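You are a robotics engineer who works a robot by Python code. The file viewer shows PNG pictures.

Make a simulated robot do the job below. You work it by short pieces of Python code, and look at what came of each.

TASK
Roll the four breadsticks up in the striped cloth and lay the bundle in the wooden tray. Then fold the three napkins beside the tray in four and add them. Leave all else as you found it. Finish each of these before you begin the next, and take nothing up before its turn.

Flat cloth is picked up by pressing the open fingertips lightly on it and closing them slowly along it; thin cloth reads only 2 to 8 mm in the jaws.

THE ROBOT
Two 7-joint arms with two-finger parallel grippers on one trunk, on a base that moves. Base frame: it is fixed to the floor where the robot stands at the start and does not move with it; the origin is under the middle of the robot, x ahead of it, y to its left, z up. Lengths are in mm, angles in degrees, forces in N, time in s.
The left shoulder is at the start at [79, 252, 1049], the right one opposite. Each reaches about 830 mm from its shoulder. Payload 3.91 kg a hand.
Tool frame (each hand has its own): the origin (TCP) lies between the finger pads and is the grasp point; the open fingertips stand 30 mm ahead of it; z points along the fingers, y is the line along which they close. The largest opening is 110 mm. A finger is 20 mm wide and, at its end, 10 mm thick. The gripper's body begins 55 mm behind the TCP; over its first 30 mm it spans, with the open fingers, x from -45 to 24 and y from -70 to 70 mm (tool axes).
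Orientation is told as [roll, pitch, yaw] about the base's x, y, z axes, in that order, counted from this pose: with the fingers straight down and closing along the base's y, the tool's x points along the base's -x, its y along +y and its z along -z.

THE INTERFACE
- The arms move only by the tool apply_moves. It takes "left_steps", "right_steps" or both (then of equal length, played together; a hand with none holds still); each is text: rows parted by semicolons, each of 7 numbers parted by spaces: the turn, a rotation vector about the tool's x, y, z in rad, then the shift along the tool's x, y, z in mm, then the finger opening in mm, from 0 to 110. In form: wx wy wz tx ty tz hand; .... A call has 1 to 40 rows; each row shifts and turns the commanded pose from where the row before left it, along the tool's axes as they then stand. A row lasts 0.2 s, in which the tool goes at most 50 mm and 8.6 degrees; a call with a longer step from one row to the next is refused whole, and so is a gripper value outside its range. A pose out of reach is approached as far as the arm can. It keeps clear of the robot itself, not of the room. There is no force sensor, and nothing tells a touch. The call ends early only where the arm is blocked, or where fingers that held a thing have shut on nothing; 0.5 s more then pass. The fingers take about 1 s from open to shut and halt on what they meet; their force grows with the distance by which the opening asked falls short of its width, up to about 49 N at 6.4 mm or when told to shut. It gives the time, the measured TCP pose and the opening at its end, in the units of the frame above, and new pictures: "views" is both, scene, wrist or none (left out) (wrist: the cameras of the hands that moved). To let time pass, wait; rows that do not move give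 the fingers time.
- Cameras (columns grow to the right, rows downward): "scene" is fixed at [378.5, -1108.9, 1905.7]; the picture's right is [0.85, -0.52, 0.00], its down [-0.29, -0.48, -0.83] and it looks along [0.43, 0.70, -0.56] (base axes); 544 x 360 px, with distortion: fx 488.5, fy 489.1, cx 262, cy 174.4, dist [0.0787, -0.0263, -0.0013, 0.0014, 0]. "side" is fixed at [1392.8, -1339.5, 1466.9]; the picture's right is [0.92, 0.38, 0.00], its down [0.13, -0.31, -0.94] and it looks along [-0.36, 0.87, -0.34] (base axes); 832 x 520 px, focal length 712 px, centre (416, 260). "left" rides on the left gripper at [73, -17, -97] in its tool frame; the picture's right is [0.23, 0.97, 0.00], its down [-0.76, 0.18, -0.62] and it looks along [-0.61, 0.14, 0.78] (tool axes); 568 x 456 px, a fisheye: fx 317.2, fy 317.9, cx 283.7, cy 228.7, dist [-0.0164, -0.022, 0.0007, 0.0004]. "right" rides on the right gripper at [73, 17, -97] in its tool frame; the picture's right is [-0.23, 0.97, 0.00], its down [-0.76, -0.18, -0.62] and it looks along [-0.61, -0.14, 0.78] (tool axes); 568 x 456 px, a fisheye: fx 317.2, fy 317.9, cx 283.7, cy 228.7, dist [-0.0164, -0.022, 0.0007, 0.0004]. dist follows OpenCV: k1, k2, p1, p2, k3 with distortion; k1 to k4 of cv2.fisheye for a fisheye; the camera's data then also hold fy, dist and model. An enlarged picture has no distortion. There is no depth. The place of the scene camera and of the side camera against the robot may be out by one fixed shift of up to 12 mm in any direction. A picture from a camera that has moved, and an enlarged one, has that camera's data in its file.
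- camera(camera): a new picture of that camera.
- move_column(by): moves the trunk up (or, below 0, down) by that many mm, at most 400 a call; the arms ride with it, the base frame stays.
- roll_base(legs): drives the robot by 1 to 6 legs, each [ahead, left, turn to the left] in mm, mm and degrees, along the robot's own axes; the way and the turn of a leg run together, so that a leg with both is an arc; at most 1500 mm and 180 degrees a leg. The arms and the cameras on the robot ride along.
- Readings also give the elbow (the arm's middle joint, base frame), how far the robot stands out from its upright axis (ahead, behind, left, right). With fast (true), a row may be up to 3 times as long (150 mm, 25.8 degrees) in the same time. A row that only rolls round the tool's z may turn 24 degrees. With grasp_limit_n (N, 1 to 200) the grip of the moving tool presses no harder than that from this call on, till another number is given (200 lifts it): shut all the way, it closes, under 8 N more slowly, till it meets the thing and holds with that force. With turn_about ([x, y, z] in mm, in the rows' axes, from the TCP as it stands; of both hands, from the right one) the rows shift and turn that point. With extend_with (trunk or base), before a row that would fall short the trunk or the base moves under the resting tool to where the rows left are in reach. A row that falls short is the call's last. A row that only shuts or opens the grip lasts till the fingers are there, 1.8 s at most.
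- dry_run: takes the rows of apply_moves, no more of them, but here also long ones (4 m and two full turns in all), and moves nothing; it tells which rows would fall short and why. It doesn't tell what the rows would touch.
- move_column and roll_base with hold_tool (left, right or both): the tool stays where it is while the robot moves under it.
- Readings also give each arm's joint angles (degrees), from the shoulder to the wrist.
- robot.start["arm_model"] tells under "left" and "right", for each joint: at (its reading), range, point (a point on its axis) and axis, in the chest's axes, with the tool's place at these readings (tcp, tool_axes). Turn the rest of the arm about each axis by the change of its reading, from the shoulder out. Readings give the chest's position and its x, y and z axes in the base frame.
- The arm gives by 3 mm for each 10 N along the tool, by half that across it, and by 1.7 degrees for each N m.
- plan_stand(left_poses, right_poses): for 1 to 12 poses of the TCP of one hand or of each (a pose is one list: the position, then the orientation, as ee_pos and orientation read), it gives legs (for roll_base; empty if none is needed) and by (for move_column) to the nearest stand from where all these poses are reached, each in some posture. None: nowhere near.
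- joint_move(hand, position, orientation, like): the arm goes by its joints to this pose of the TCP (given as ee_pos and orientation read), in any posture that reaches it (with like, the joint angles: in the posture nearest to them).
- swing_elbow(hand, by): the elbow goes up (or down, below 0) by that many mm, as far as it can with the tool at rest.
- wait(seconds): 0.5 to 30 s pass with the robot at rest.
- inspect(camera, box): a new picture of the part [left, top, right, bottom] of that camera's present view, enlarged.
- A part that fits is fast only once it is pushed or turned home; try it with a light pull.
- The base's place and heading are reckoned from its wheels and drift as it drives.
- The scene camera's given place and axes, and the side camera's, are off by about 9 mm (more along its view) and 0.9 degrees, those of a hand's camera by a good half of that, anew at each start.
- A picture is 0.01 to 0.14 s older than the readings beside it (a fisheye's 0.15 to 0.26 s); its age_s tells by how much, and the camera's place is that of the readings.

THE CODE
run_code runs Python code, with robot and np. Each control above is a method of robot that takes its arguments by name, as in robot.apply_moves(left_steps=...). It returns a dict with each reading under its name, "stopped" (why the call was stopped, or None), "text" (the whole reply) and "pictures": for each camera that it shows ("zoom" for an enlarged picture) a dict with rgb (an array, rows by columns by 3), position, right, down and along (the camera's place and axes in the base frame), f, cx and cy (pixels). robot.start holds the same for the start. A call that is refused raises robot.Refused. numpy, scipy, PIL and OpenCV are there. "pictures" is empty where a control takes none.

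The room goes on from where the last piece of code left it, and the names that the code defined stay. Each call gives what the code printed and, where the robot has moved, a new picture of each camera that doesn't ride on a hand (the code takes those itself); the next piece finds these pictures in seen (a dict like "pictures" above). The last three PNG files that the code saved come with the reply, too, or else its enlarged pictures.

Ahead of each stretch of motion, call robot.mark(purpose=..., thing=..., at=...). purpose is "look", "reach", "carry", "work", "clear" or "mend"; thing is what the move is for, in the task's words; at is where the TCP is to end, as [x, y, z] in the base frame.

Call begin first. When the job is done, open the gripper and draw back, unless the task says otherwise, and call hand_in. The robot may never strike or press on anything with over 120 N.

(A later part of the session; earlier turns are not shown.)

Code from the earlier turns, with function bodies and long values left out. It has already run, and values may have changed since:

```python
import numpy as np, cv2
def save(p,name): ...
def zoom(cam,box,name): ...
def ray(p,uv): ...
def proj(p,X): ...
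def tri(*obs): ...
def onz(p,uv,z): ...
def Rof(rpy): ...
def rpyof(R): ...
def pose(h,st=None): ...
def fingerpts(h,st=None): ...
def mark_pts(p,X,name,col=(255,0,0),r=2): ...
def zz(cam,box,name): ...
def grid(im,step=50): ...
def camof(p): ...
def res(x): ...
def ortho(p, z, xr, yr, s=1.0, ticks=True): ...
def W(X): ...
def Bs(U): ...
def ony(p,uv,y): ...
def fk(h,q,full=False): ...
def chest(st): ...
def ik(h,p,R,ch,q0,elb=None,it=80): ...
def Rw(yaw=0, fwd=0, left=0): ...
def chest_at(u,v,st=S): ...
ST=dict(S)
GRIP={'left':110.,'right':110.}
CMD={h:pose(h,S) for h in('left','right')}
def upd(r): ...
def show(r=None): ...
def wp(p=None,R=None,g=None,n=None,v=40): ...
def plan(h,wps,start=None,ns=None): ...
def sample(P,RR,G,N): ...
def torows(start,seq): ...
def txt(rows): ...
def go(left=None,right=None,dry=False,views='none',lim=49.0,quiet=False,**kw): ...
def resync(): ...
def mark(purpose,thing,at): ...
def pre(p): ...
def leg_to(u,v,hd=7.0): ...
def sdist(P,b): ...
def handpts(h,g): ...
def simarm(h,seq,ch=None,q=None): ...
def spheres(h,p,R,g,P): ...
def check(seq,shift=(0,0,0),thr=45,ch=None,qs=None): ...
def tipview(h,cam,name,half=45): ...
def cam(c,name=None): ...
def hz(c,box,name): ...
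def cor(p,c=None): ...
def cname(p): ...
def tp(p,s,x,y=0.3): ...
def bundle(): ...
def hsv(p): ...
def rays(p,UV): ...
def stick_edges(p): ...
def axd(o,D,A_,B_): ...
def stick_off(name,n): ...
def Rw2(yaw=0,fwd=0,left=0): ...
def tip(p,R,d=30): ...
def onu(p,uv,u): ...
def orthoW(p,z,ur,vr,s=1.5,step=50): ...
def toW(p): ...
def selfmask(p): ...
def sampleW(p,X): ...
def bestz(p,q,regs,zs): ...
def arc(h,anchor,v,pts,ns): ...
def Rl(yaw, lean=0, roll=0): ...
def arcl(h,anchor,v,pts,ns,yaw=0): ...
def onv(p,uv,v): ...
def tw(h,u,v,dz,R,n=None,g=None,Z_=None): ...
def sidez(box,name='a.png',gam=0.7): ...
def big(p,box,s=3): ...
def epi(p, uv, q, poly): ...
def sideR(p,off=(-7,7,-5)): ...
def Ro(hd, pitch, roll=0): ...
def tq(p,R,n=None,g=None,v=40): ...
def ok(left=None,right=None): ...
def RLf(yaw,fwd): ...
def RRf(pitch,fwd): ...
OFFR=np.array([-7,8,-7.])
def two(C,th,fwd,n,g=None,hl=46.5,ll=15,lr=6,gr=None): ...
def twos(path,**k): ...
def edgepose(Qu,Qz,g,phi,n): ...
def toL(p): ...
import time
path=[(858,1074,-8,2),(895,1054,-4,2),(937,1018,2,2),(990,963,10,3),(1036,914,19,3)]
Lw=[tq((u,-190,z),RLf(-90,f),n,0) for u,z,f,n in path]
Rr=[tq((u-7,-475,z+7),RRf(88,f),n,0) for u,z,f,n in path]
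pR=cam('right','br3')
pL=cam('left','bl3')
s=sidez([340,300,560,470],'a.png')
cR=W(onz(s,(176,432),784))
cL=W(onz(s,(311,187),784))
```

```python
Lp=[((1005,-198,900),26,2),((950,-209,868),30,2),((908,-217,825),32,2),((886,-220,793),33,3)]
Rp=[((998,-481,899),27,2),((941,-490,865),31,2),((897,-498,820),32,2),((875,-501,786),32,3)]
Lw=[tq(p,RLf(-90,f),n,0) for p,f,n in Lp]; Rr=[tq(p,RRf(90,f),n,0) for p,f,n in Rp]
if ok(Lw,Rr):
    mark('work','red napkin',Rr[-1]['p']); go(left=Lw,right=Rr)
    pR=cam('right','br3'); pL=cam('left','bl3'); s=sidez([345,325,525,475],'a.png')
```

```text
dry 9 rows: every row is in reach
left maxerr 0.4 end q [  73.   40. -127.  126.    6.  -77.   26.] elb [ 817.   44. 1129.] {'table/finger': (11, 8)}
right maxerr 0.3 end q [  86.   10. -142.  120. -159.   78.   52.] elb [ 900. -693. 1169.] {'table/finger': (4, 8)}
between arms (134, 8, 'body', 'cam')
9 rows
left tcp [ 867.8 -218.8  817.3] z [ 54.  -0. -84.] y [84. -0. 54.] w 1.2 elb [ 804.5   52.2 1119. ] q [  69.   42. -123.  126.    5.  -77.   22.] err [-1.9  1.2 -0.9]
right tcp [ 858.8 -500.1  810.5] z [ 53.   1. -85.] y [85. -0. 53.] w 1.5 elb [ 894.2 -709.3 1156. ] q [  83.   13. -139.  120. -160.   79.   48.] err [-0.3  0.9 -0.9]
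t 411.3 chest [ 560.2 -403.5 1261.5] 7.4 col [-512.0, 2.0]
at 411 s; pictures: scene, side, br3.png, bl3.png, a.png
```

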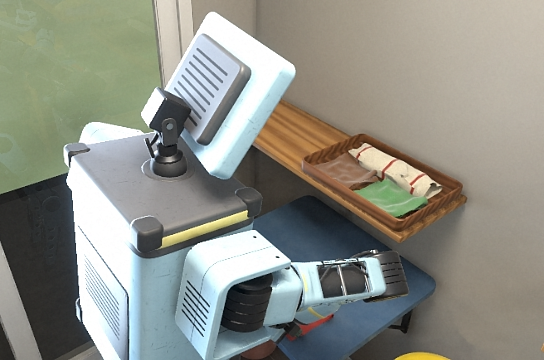

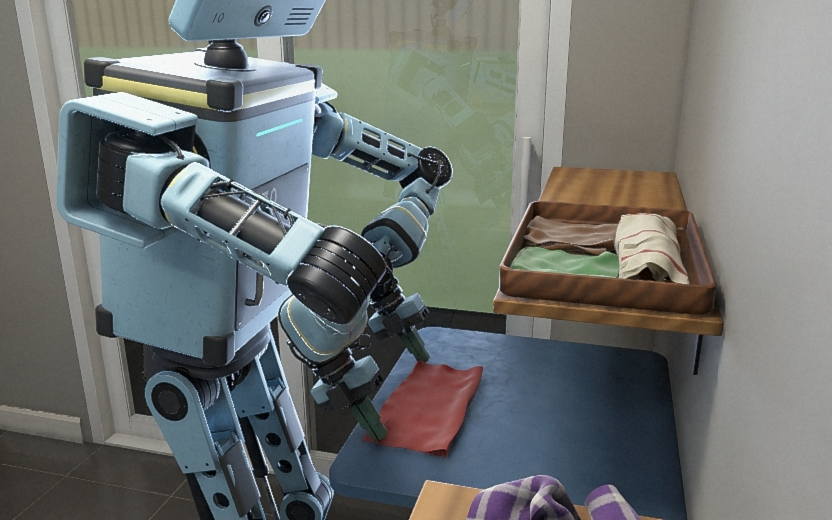

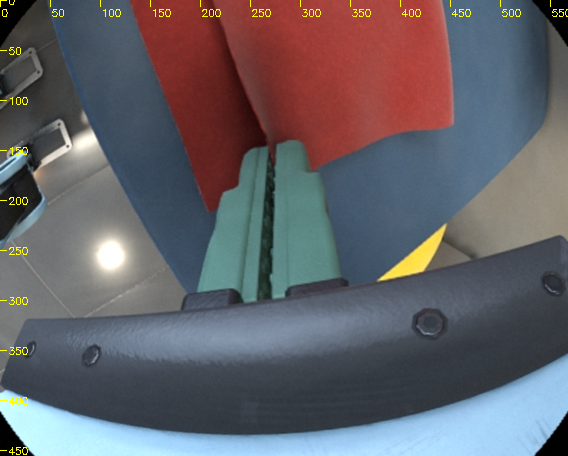

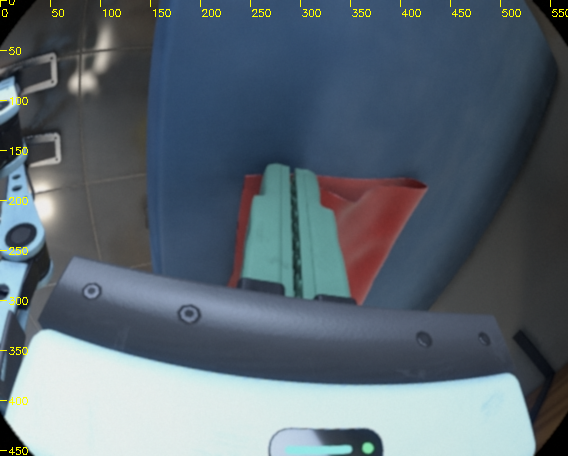

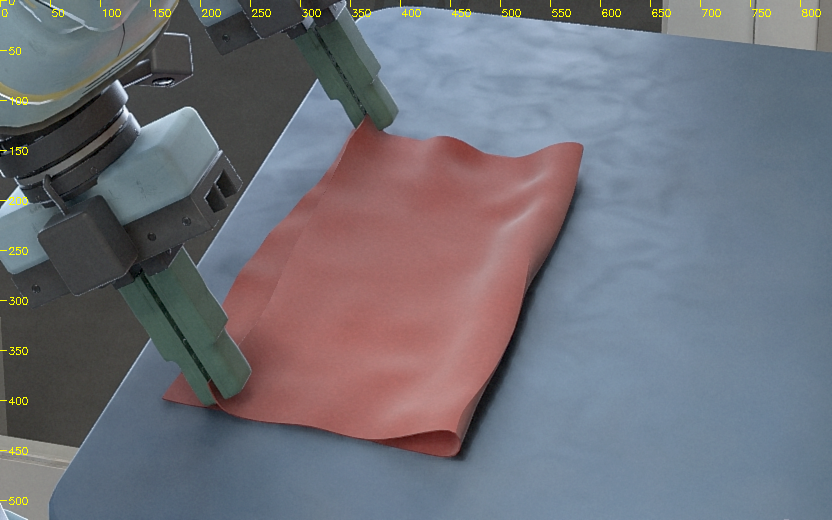

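```python
print(W(onz(s,(162,399),784)),W(onz(cor(pR),(209,211),778)),W(onz(cor(pL),(246,176),784)))
GRIP['left']=0; GRIP['right']=0
L1=[tq((883,-221,793),RLf(-90,32),2,0)]; R1=[tq((860,-501,787),RRf(90,29),2,0)]
Lw=[tq((884,-221,797),RLf(-90,31),2,16), tq((872,-222,812),RLf(-90,22),2,22), tq((868,-235,842),RLf(-75,10),2,28), tq((875,-270,860),Rl(-45,10),4,40)]
Rr=[tq((861,-501,791),RRf(90,28),2,16), tq((851,-501,806),RRf(90,18),2,22), tq((868,-497,836),Rw(-100,6),2,28), tq((925,-485,858),Rl(-135,2),4,40)]
if ok(L1+Lw,R1+Rr):
    mark('work','red napkin',R1[-1]['p']); go(left=L1,right=R1); GRIP['left']=2; GRIP['right']=2
    mark('clear','red napkin',Lw[-1]['p']); go(left=Lw,right=Rr)
    pR=cam('right','br3'); pL=cam('left','bl3'); s=sidez([345,325,525,475],'a.png')
```

```text
[ 848.9 -519.2  784. ] [ 842.8 -507.5  778. ] [ 866.7 -215.1  784. ]
dry 14 rows: every row is in reach
left maxerr 0.3 end q [  74.   43. -102.  128.   52.  -72.   46.] elb [ 817.   56. 1148.] {'table/finger': (10, 2)}
right maxerr 0.1 end q [  95.   21. -120.  107. -101.   63.   44.] elb [ 901. -747. 1229.] {'table/finger': (4, 0)}
between arms (110, 13, 'body', 'body')
2 rows
left tcp [ 865.4 -219.2  817.5] z [ 53.  -0. -85.] y [85. -0. 53.] w 1.2 elb [ 804.6   53.3 1119.9] q [  69.   42. -123.  126.    6.  -77.   22.] err [-1.7  1.8 -0.9]
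right tcp [ 844.5 -500.5  811.2] z [ 48.   0. -87.] y [87.  0. 48.] w 1.5 elb [ 894.  -710.3 1155.1] q [  83.   13. -138.  122. -158.   79.   47.] err [-1.   0.5 -2. ]
t 412.0 chest [ 560.4 -403.2 1261. ] 7.5 col [-512.0, 2.0]
12 rows
left tcp [ 869.8 -265.2  888.7] z [ 12. -12. -99.] y [71. 71. -0.] w 40.8 elb [ 816.   57. 1147.] q [  74.   43. -102.  128.   52.  -73.   46.] err [-1.5  1.1 -0.8]
right tcp [ 924.7 -483.7  886.2] z [  -3.   -3. -100.] y [ 71. -71.   0.] w 40.2 elb [ 896.6 -755.1 1210.1] q [  91.   22. -115.  106. -103.   67.   43.] err [-1.   0.6 -1.8]
t 415.0 chest [ 560.4 -403.3 1261. ] 7.5 col [-512.0, 2.0]
at 415 s; pictures: scene, side, br3.png, bl3.png, a.png
```

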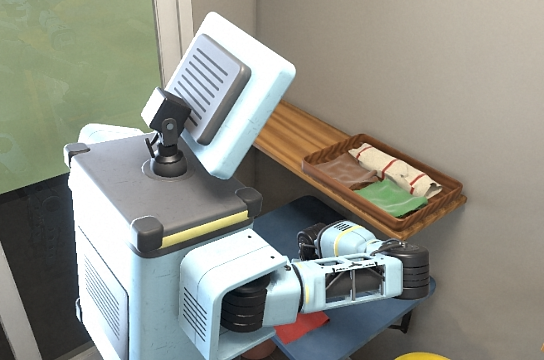

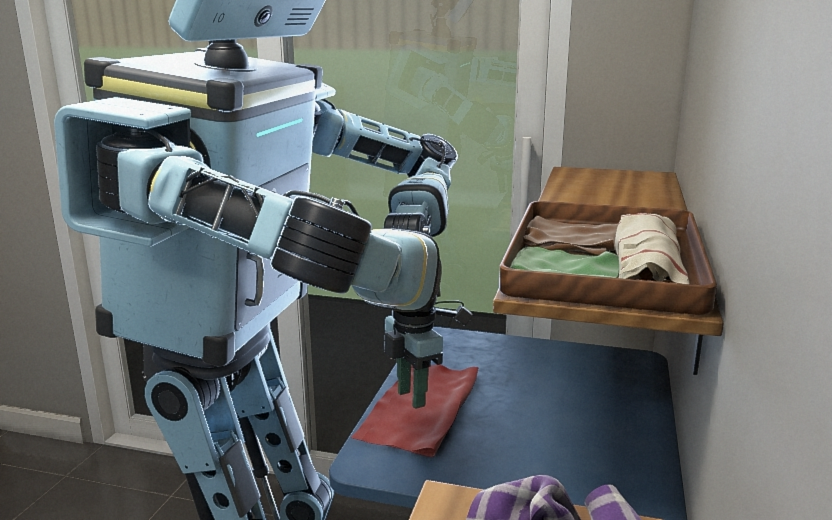

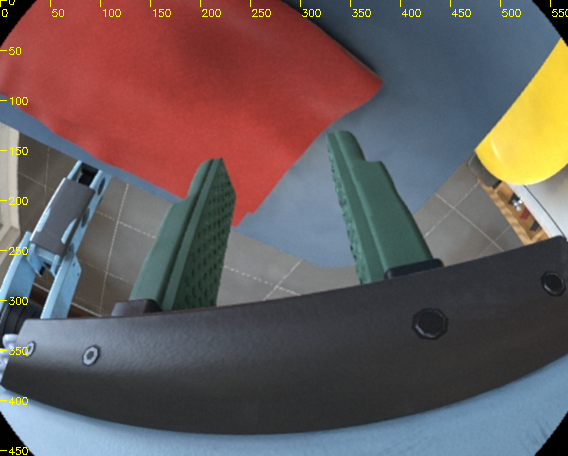

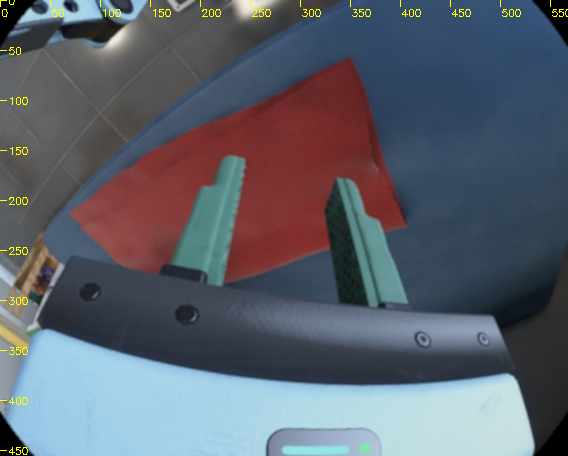

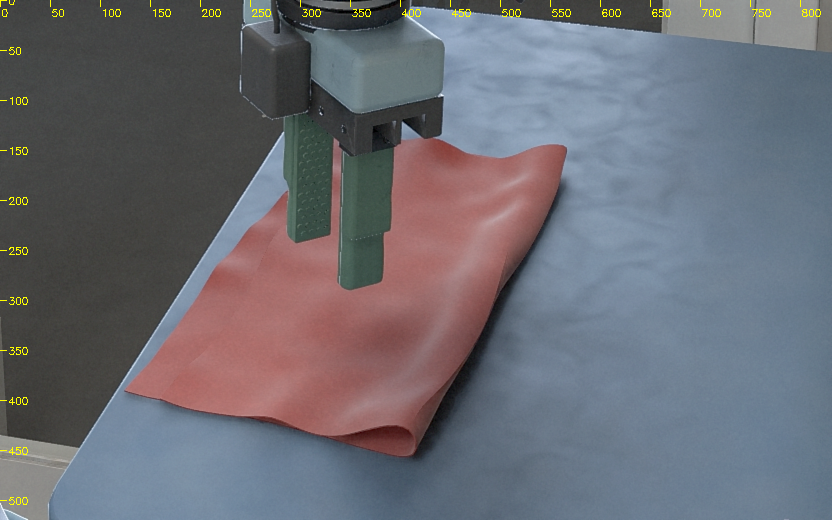

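```python
b=orthoW(s,786,(800,1050),(-550,-180),2.4); q=hz('left',[60,40,420,300],'z1'); a=orthoW(cor(q),786,(800,1050),(-550,-180),2.4); save(np.clip(np.vstack([a,b])*1.25,0,255).astype(np.uint8),'o2.png')
for uv in [(124,391),(162,402),(413,456),(562,168)]: print(np.round(W(onz(s,uv,785))))
print(np.round(W(onz(cor(pL),(351,58),785))),np.round(W(onz(cor(pL),(406,226),793))))
```

```text
[ 829. -519.  785.]
[ 850. -523.  785.]
[ 979. -534.  785.]
[ 996. -235.  785.]
[ 858. -218.  785.] [1006. -235.  793.]
at 415 s; pictures: o2.png
```

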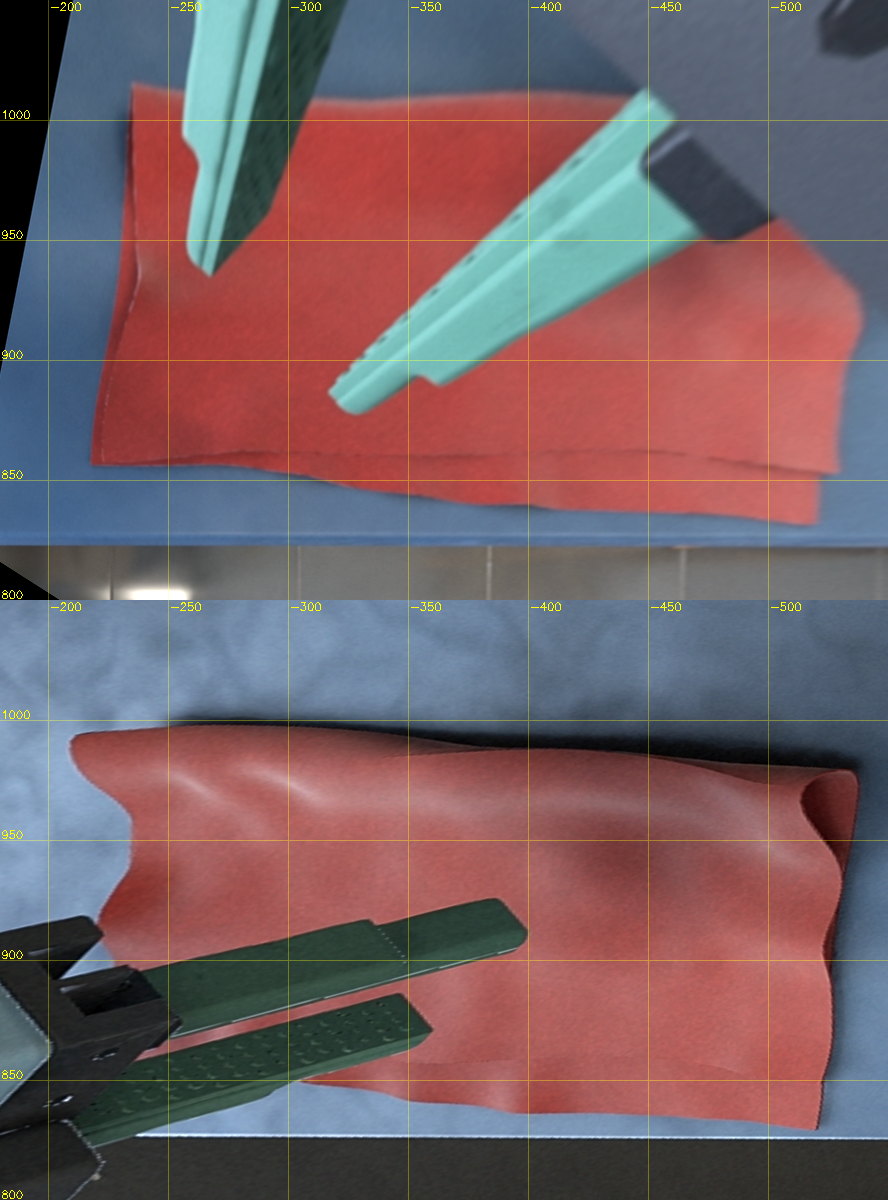

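```python
RA=Rl(-5.5,15); RB=Rl(-185.5,6)
PA=np.array([876,-372.5,786.3]); PB=np.array([969,-381.5,784.8])+OFFR
Lw=[tq((871,-325,848),Rl(-12,14),4,50), tq(PA+(-2,1,26),RA,3,50), tq(PA+(0,0,7),RA,2,50), tq(PA,RA,2,50)]
Rr=[tq((958,-445,846),Rl(-175,5),4,50), tq(PB+(2,-5,28),RB,3,50), tq(PB+(0,0,8),RB,2,50), tq(PB,RB,2,50)]
if ok(Lw,Rr):
    mark('reach','red napkin',Lw[-1]['p']); go(left=Lw,right=Rr)
    el=W(pose('left',ST)[0]-CMD['left'][0])[2]; er=W(pose('right',ST)[0]-CMD['right'][0])[2]
    if 1.8<el<4.5 and 1.8<er<4.5:
        mark('work','red napkin',tip(PA,RA)); go(left=[tq(PA,RA,6,25)],right=[tq(PB,RB,6,25)])
    pL=cam('left','gl8'); pR=cam('right','gr8'); s=sidez([340,330,500,460],'a.png')
```

```text
dry 12 rows: every row is in reach
left maxerr 0.4 end q [ 58.  20. -99. 111.  32. -84.  92.] elb [ 827.  -63. 1052.] {'table/finger': (7, 11)}
right maxerr 0.4 end q [  78.    2. -110.   71.  -97.   66.   79.] elb [ 891. -635. 1135.] {'table/finger': (0, 11)}
between arms (28, 9, 'body', 'body')
12 rows
left tcp [ 866.4 -371.1  818.4] z [ 26.  -3. -97.] y [ 10. 100.  -0.] w 49.9 elb [ 826.7  -62.3 1053. ] q [ 58.  20. -99. 111.  33. -84.  92.] err [-1.8  0.7  3.1]
right tcp [ 964.1 -372.2  810.4] z [-11.   1. -99.] y [ -10. -100.    0.] w 48.1 elb [ 890.2 -634.3 1136. ] q [  78.    1. -110.   70.  -96.   66.   79.] err [-1.   1.6  2.8]
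t 417.6 chest [ 558.4 -403.3 1261.3] 7.2 col [-512.0, 2.0]
6 rows
left tcp [ 866.5 -371.7  818.2] z [ 26.  -3. -96.] y [ 10. 100.  -0.] w 24.1 elb [ 826.7  -62.2 1051.9] q [ 58.  20. -99. 111.  32. -84.  92.] err [-1.8  0.1  2.9]
right tcp [ 964.1 -373.1  810.4] z [-11.   1. -99.] y [ -10. -100.   -0.] w 24.0 elb [ 891.3 -635.5 1135.9] q [  78.    2. -110.   71.  -97.   66.   79.] err [-1.   0.7  2.8]
t 419.3 chest [ 559.2 -403.4 1261.2] 7.4 col [-512.0, 2.0]
at 419 s; pictures: scene, side, gl8.png, gr8.png, a.png
```

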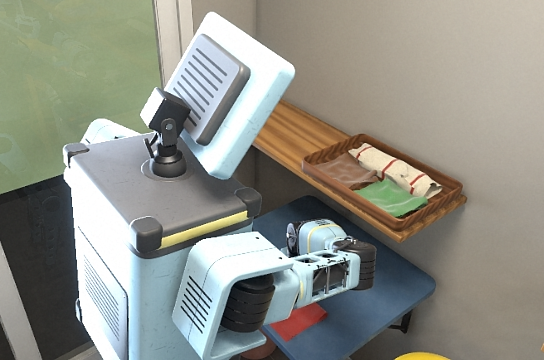

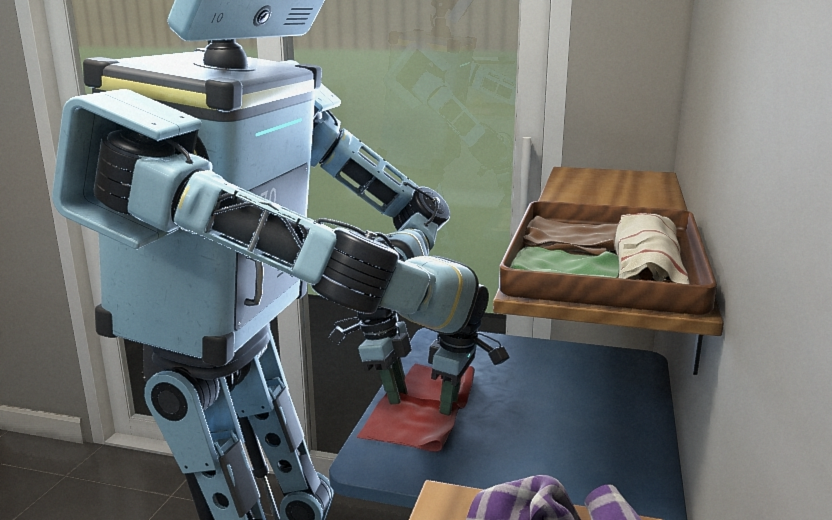

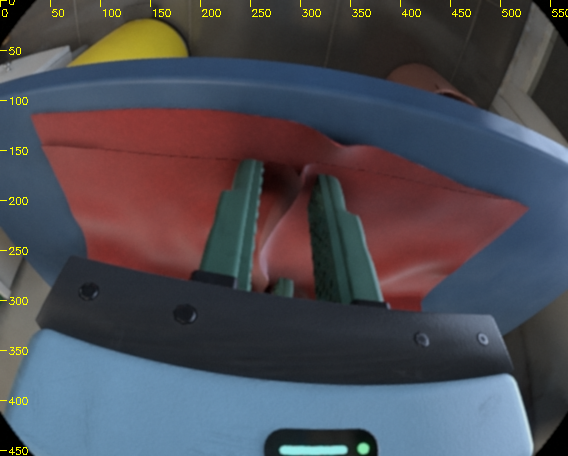

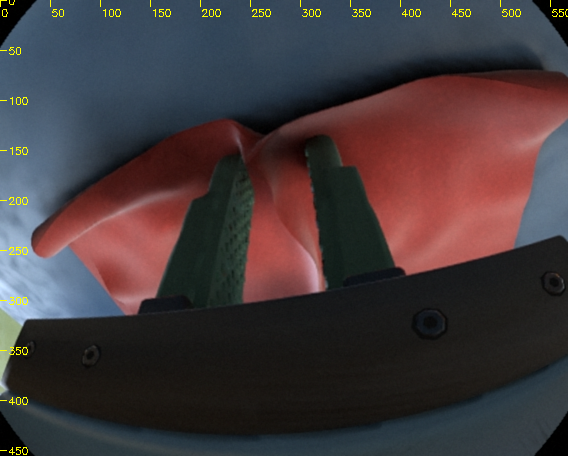

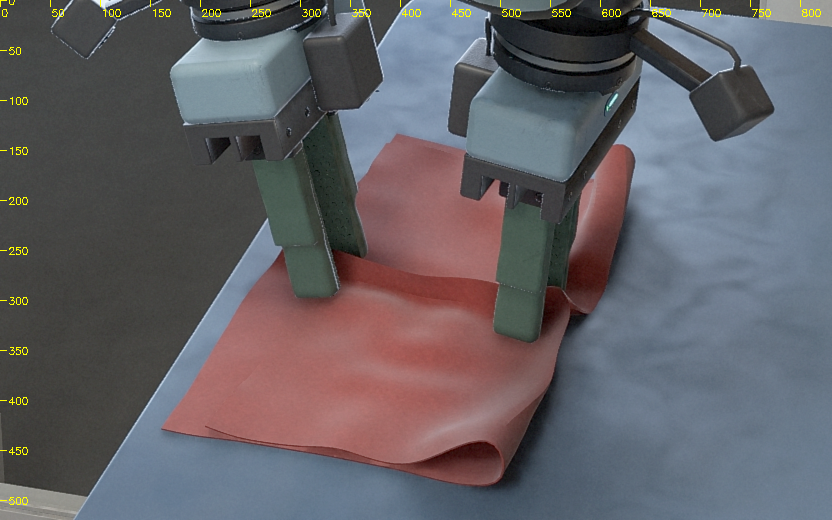

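```python
q=hz('left',[220,100,400,260],'z1'); save(grid(np.clip((q['rgb']/255.)**0.8*330,0,255).astype(np.uint8)),'b.png')
for uv in[(32,115),(43,146),(527,210)]: print(np.round(W(onz(cor(pL),uv,785))))
for uv in[(161,430),(205,427),(395,134),(490,485)]: print('side',np.round(W(onz(s,uv,785))))
q2=hz('right',[170,90,370,250],'z2'); save(grid(np.clip((q2['rgb']/255.)**0.8*330,0,255).astype(np.uint8)),'c.png'); s5=sidez([372,380,432,420],'a.png')
```

```text
[ 842. -512.  785.]
[ 865. -513.  785.]
[ 863. -229.  785.]
side [ 838. -516.  785.]
side [ 855. -509.  785.]
side [ 863. -227.  785.]
side [ 983. -518.  785.]
at 419 s; pictures: b.png, c.png, a.png
```

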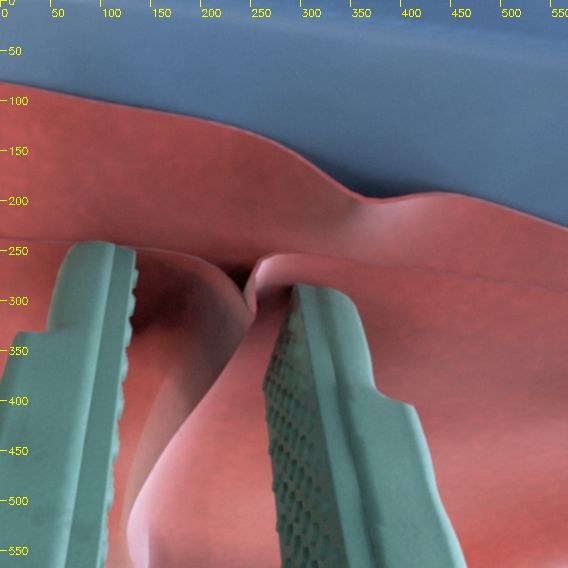

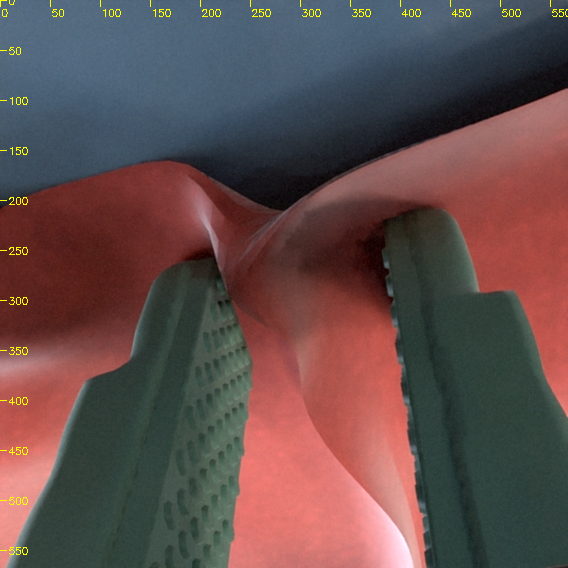

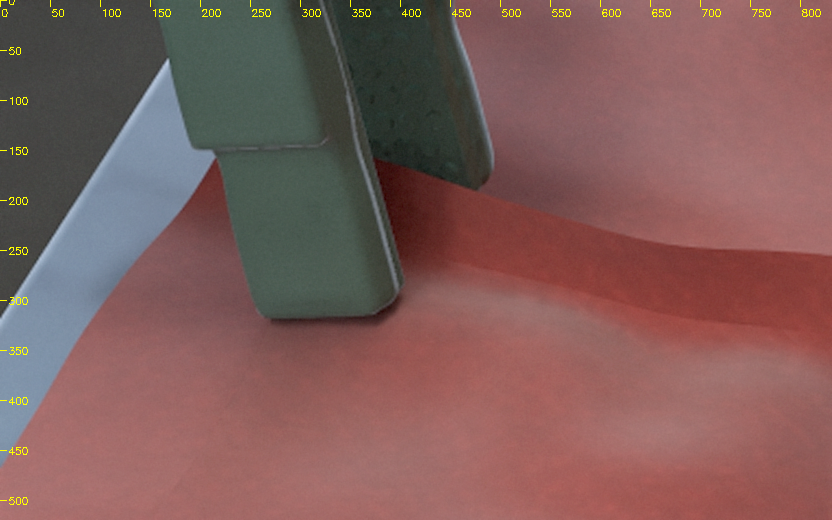

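```python
GRIP['left']=24
PA=np.array([864.5,-367.5,785.6])
Lw=[tq((875,-372,797),RA,1,28), tq((866,-368,799),RA,2,48), tq(PA+(0,0,6),RA,1,50), tq(PA,RA,2,50)]
if ok(Lw):
    mark('mend','red napkin',Lw[-1]['p']); go(left=Lw)
    el=W(pose('left',ST)[0]-CMD['left'][0])[2]
    if 1.5<el<4.5: go(left=[tq(PA,RA,6,24)])
    pL=cam('left','gl8'); q=hz('left',[200,90,400,260],'z1'); save(grid(np.clip((q['rgb']/255.)**0.8*330,0,255).astype(np.uint8)),'b.png'); s=sidez([340,330,500,460],'a.png')
```

```text
dry 6 rows: every row is in reach
left maxerr 0.1 end q [  58.   21. -100.  112.   31.  -85.   93.] elb [ 822.  -58. 1050.] {'table/finger': (6, 5)}
between arms (36, 0, 'body', 'body')
6 rows
left tcp [ 854.7 -366.5  817.8] z [ 26.  -3. -97.] y [ 10. 100.  -0.] w 47.9 elb [ 821.   -56.5 1049. ] q [ 57.  22. -99. 113.  31. -85.  92.] err [-2.1  0.3  3.2]
right tcp [ 964.2 -373.   810.4] z [-11.   1. -99.] y [ -10. -100.   -0.] w 23.8 elb [ 891.3 -635.5 1135.9] q [  78.    2. -110.   71.  -97.   66.   79.] err [-0.9  0.8  2.8]
t 421.2 chest [ 559.2 -403.5 1261.3] 7.3 col [-512.0, 2.0]
6 rows
left tcp [ 854.4 -366.6  817.8] z [ 26.  -3. -97.] y [ 10. 100.  -0.] w 23.2 elb [ 821.2  -56.6 1047.9] q [ 57.  22. -99. 113.  31. -85.  92.] err [-2.4  0.2  3.2]
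right tcp [ 964.2 -373.   810.4] z [-11.   1. -99.] y [ -10. -100.   -0.] w 23.8 elb [ 891.3 -635.5 1135.9] q [  78.    2. -110.   71.  -97.   66.   79.] err [-0.9  0.8  2.8]
t 423.6 chest [ 559.3 -403.6 1261.3] 7.4 col [-512.0, 2.0]
at 424 s; pictures: scene, side, gl8.png, b.png, a.png
```

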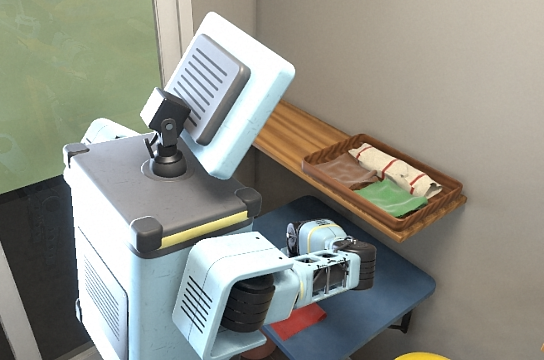

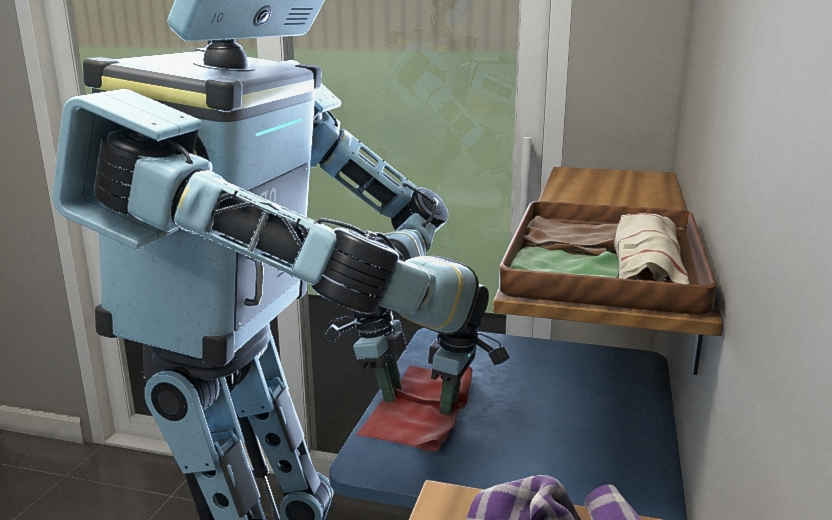

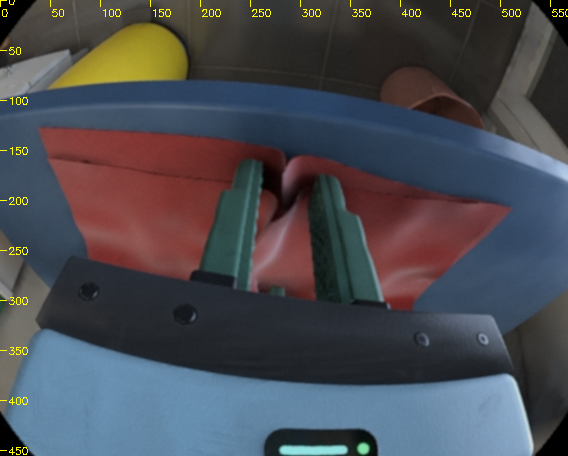

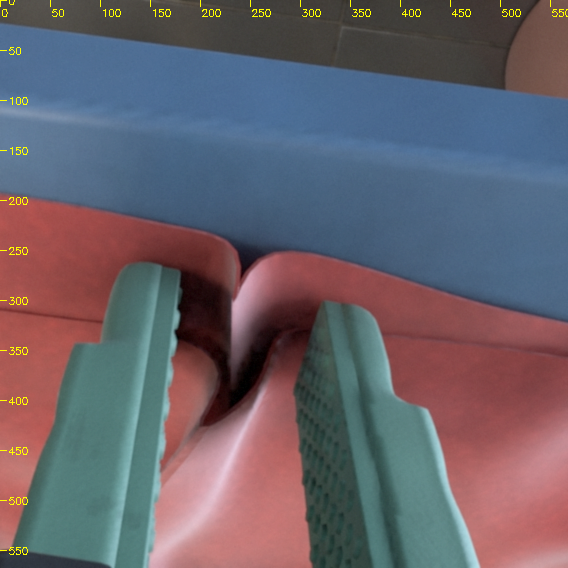

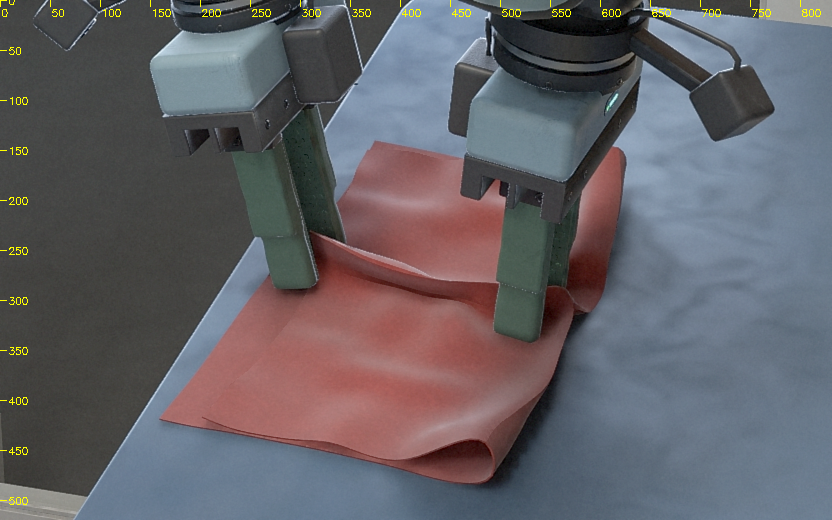

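```python
GRIP['left']=23; GRIP['right']=23
mark('work','red napkin',tip(PA,RA))
r=go(left=[tq(PA+(0,0,.3),RA,5,0),tq(PA+(0,0,.3),RA,2,0)],right=[tq(PB+(0,0,.4),RB,5,0),tq(PB+(0,0,.4),RB,2,0)])
if not r['stopped'] and ST['left_gripper_width']>1.2 and ST['right_gripper_width']>1.2:
    Lw,Rr=twos([((914,-375,822),-8,0,2),((898,-380,890),-8,0,3),((888,-388,975),-10,0,3)],hl=52)
    if ok(Lw,Rr): go(left=Lw,right=Rr)
pL=cam('left','gl9'); pR=cam('right','gr9'); s=sidez([330,250,500,420],'a.png')
```

```text
7 rows
left tcp [ 855.1 -366.6  817.9] z [ 26.  -3. -97.] y [ 10. 100.  -0.] w 2.9 elb [ 824.3  -57.  1051.3] q [  58.   21. -100.  114.   31.  -85.   93.] err [-1.7  0.1  3. ]
right tcp [ 964.5 -372.8  811.4] z [-11.   1. -99.] y [  -9. -100.   -0.] w 2.9 elb [ 892.5 -635.4 1137.1] q [  78.    2. -110.   71.  -97.   66.   79.] err [-0.7  1.   3.4]
t 430.2 chest [ 560.  -403.7 1260.7] 7.6 col [-512.0, 2.0]
dry 8 rows: every row is in reach
left maxerr 0.4 end q [  71.   17.  -84.  134.   54. -109.   99.] elb [ 873.  -85. 1114.] {'table/finger': (23, 0)}
right maxerr 0.3 end q [  96.   12. -101.   99.  -87.   79.   96.] elb [ 912. -692. 1245.] {'table/finger': (18, 0), 'shelf/cam': (34, 7), 'trayF/cam': (39, 7)}
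between arms (37, 2, 'body', 'body')
8 rows
left tcp [ 827.6 -377.  1002.8] z [ 25.  -4. -97.] y [17. 99. -0.] w 2.9 elb [ 890.6  -82.3 1155.9] q [  80.   17.  -91.  134.   59. -101.  104.] err [-1.4  1.5 -1.2]
right tcp [ 934.5 -388.8  995.9] z [-10.   2. -99.] y [-17. -99.  -0.] w 2.2 elb [ 913.4 -693.6 1245.1] q [  97.   12. -101.   99.  -87.   78.   96.] err [-1.  -0.1 -1.9]
t 432.3 chest [ 561.2 -403.2 1260.4] 7.7 col [-512.0, 2.0]
at 433 s; pictures: scene, side, gl9.png, gr9.png, a.png
```

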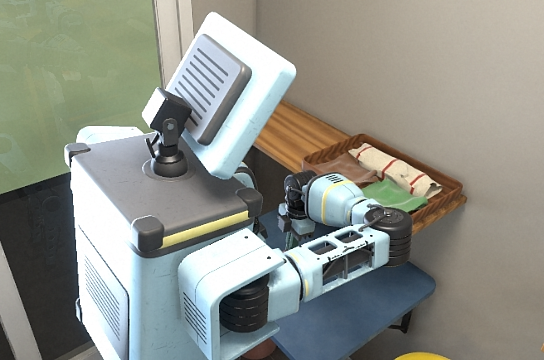

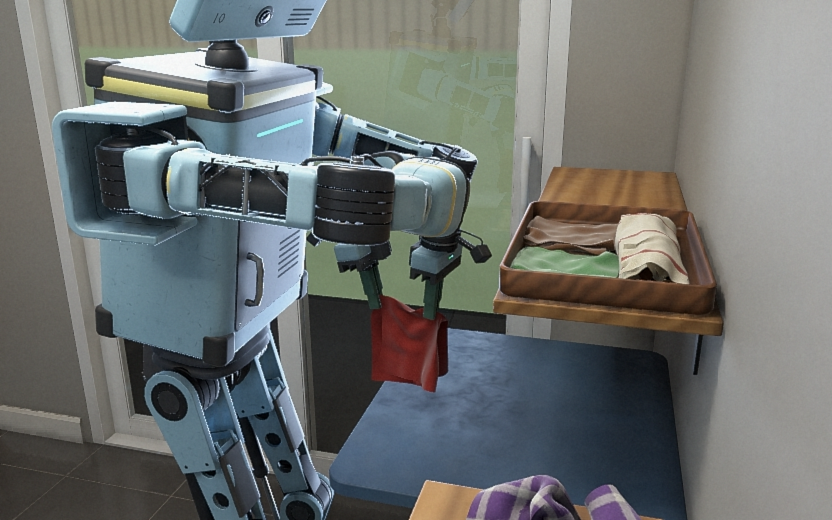

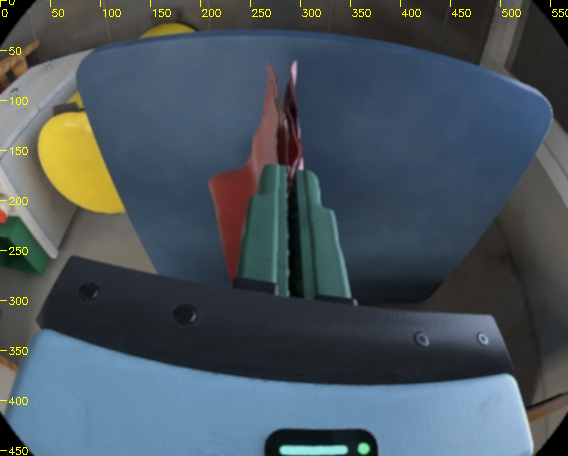

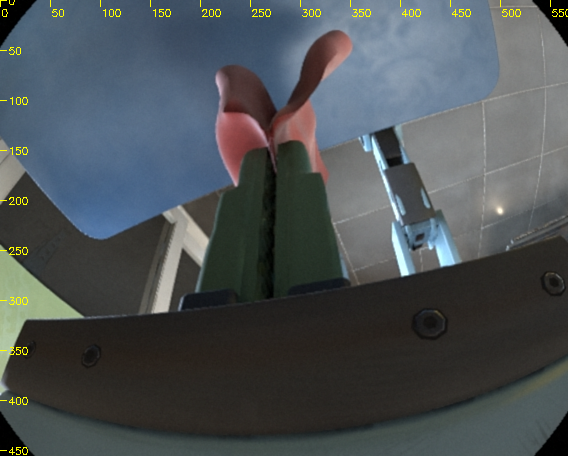

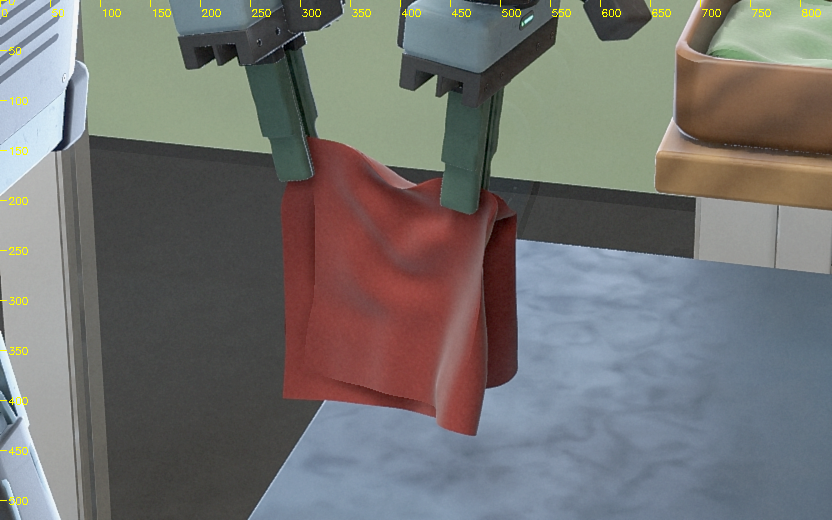

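```python
V=-427
Lw,Rr=twos([((897,-398,1075),-30,0,4),((935,-412,1200),-66,14,5),((1020,V,1310),-90,33,4),((1135,V,1325),-90,41,3),((1225,V,1315),-90,45,3),((1266,V,1308),-90,48,2)],hl=52.5)
L2,R2=twos([((1268,V,1287),-90,48,2),((1238,V,1268),-90,44,2),((1205,V,1228),-90,38,2),((1170,V,1190),-90,33,3)],hl=52.5)
if ok(Lw+L2,Rr+R2):
    mark('carry','red napkin',L2[-1]['p']); go(left=Lw+L2,right=Rr+R2)
pL=cam('left','gl9'); pR=cam('right','gr9'); s=sidez([500,160,740,320],'a.png')
```

```text
dry 30 rows: every row is in reach
left maxerr 0.4 end q [ 99.  20. -72.  85.  67. -80. -31.] elb [ 903.  -66. 1272.] {}
right maxerr 0.4 end q [ 116.   23.  -97.   88. -101.   72.  157.] elb [ 885. -758. 1354.] {'shelf/cam': (37, 0), 'trayF/cam': (40, 0)}
between arms (34, 9, 'body', 'body')
30 rows
left tcp [1153.3 -366.4 1211.6] z [ 53. -26. -81.] y [84.  1. 55.] w 2.9 elb [ 901.8  -64.4 1275. ] q [ 99.  20. -73.  85.  68. -79. -30.] err [-0.1  0.4 -2.2]
right tcp [1148.7 -475.1 1205.3] z [ 54.  11. -83.] y [-84.   0. -55.] w 2.2 elb [ 885.2 -758.5 1352. ] q [ 115.   23.  -97.   88. -102.   71.  157.] err [ 1.1 -0.5 -3.2]
t 440.4 chest [ 560.5 -403.3 1261.2] 7.4 col [-512.0, 2.0]
at 441 s; pictures: scene, side, gl9.png, gr9.png, a.png
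```

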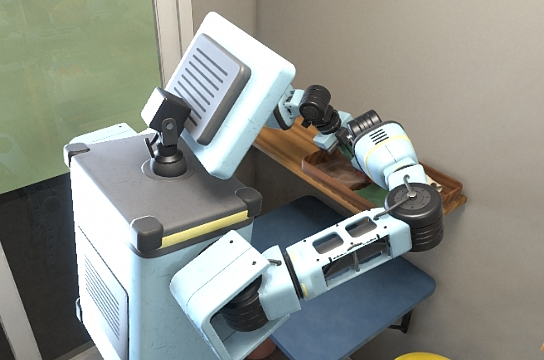

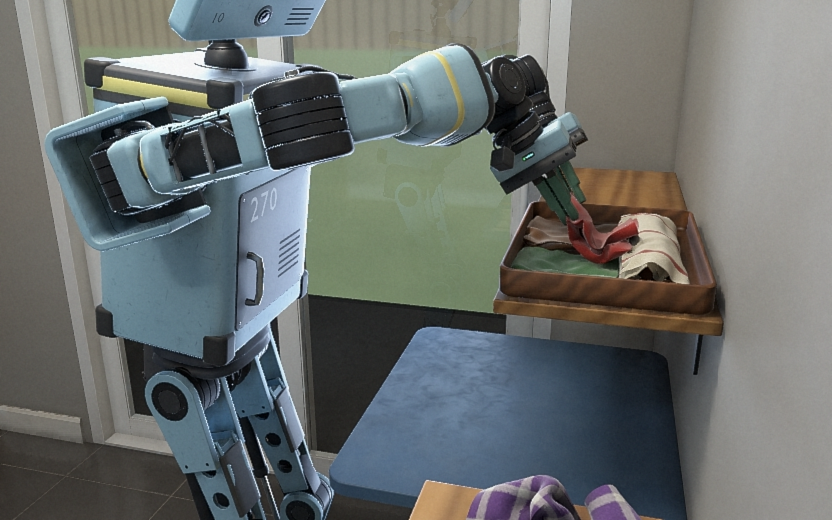

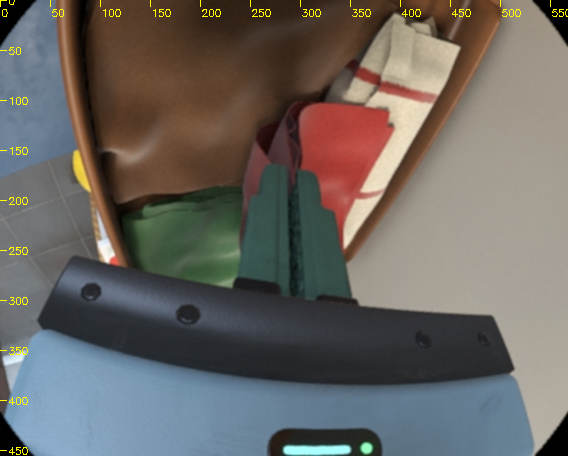

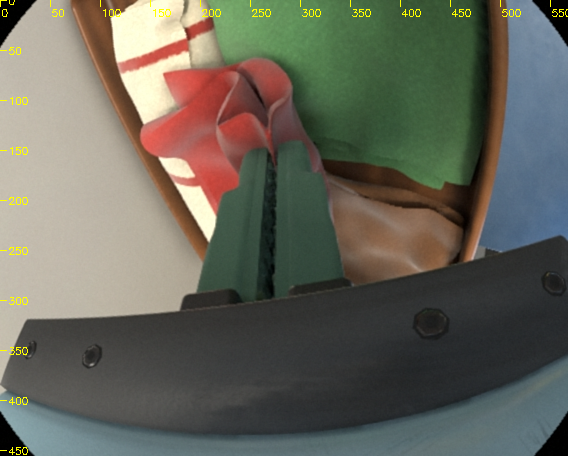

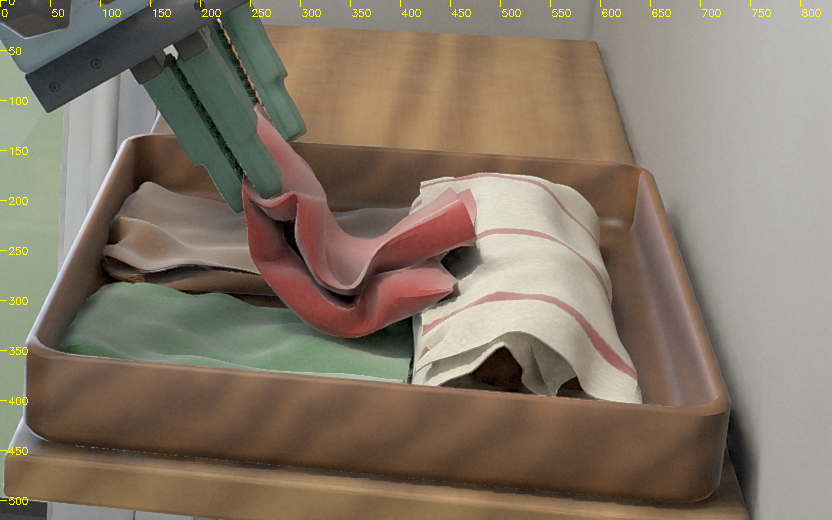

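```python
Lw,Rr=twos([((1140,V,1176),-90,29,2),((1119,V,1168),-90,25,2),((1123,V,1150),-90,21,2)],hl=53)
if ok(Lw,Rr):
    mark('carry','red napkin',Lw[-1]['p']); go(left=Lw,right=Rr)
pL=cam('left','gl9'); pR=cam('right','gr9'); s=sidez([490,180,700,310],'a.png')
```

```text
dry 6 rows: every row is in reach
left maxerr 0.4 end q [ 96.  21. -73.  88.  76. -84. -28.] elb [ 901.  -59. 1260.] {'trayF/finger': (21, 4), 'shelf/finger': (32, 5)}
right maxerr 0.4 end q [113.  24. -97.  91. -93.  76. 157.] elb [ 886. -764. 1341.] {'trayF/finger': (14, 4), 'shelf/finger': (27, 5)}
between arms (38, 0, 'body', 'body')
6 rows
left tcp [1110.9 -366.  1175. ] z [ 34. -26. -90.] y [93. -0. 36.] w 2.9 elb [ 900.6  -59.1 1258. ] q [ 96.  21. -72.  88.  75. -85. -28.] err [-0.9  0.2 -1.7]
right tcp [1106.2 -476.  1168.7] z [ 35.  11. -93.] y [-93.   0. -36.] w 2.2 elb [ 886.3 -764.7 1336.9] q [112.  24. -96.  91. -93.  76. 157.] err [ 0.1 -0.8 -2.5]
t 442.2 chest [ 560.3 -403.5 1261.2] 7.4 col [-512.0, 2.0]
at 442 s; pictures: scene, side, gl9.png, gr9.png, a.png
```

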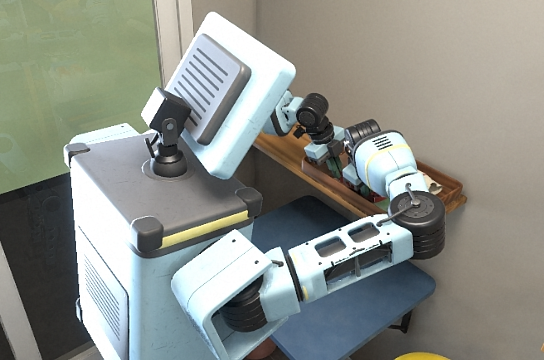

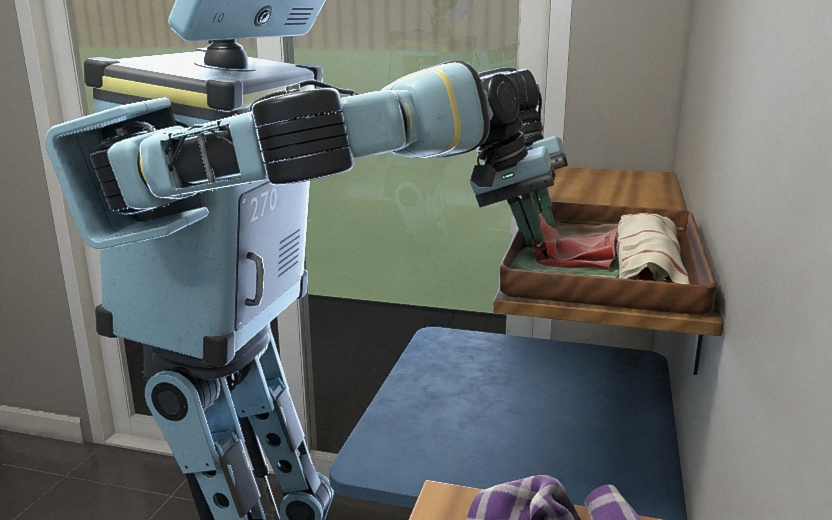

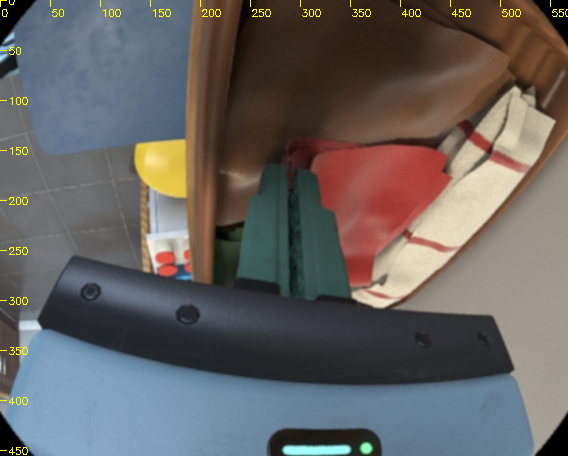

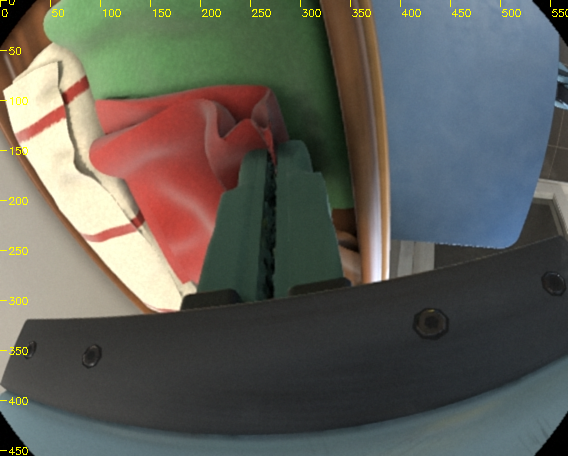

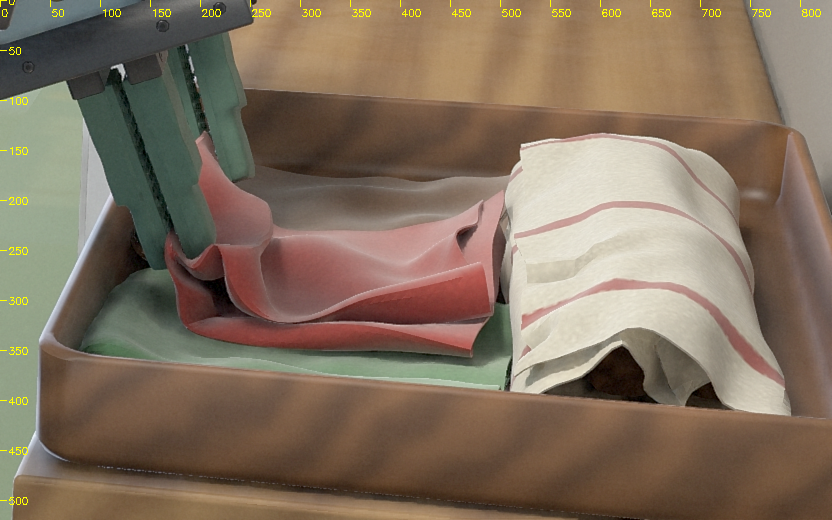

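```python
GRIP['left']=3; GRIP['right']=3
Lw,Rr=twos([((1127,V,1152),-90,18,3,28),((1118,V,1166),-90,13,2,28),((1098,V,1169),-90,11,2,28),((1100,V,1195),-90,11,2,28)],hl=53)
if ok(Lw,Rr):
    mark('clear','red napkin',Lw[-1]['p']); go(left=Lw,right=Rr)
pL=cam('left','gl9'); pR=cam('right','gr9'); s=sidez([490,180,700,310],'a.png')
```

```text
dry 9 rows: every row is in reach
left maxerr 0.5 end q [100.  18. -69.  81.  86. -94. -29.] elb [ 904.  -77. 1286.] {'shelf/finger': (30, 2), 'trayF/finger': (9, 4)}
right maxerr 0.4 end q [116.  22. -92.  83. -80.  86. 152.] elb [ 885. -751. 1358.] {'shelf/finger': (25, 2), 'trayF/finger': (3, 4)}
between arms (39, 8, 'body', 'body')
9 rows
left tcp [1093.  -365.9 1220.8] z [ 18. -26. -95.] y [98. -0. 19.] w 27.6 elb [ 903.4  -75.8 1287.1] q [100.  18. -69.  81.  87. -94. -29.] err [-0.6  0.3 -2.5]
right tcp [1088.2 -475.2 1214.3] z [ 19.  11. -98.] y [-98.  -0. -19.] w 28.1 elb [ 884.9 -751.3 1359.1] q [116.  22. -93.  83. -80.  85. 151.] err [-0.  -0.  -3.2]
t 444.6 chest [ 560.1 -403.3 1261.2] 7.4 col [-512.0, 2.0]
at 445 s; pictures: scene, side, gl9.png, gr9.png, a.png
```

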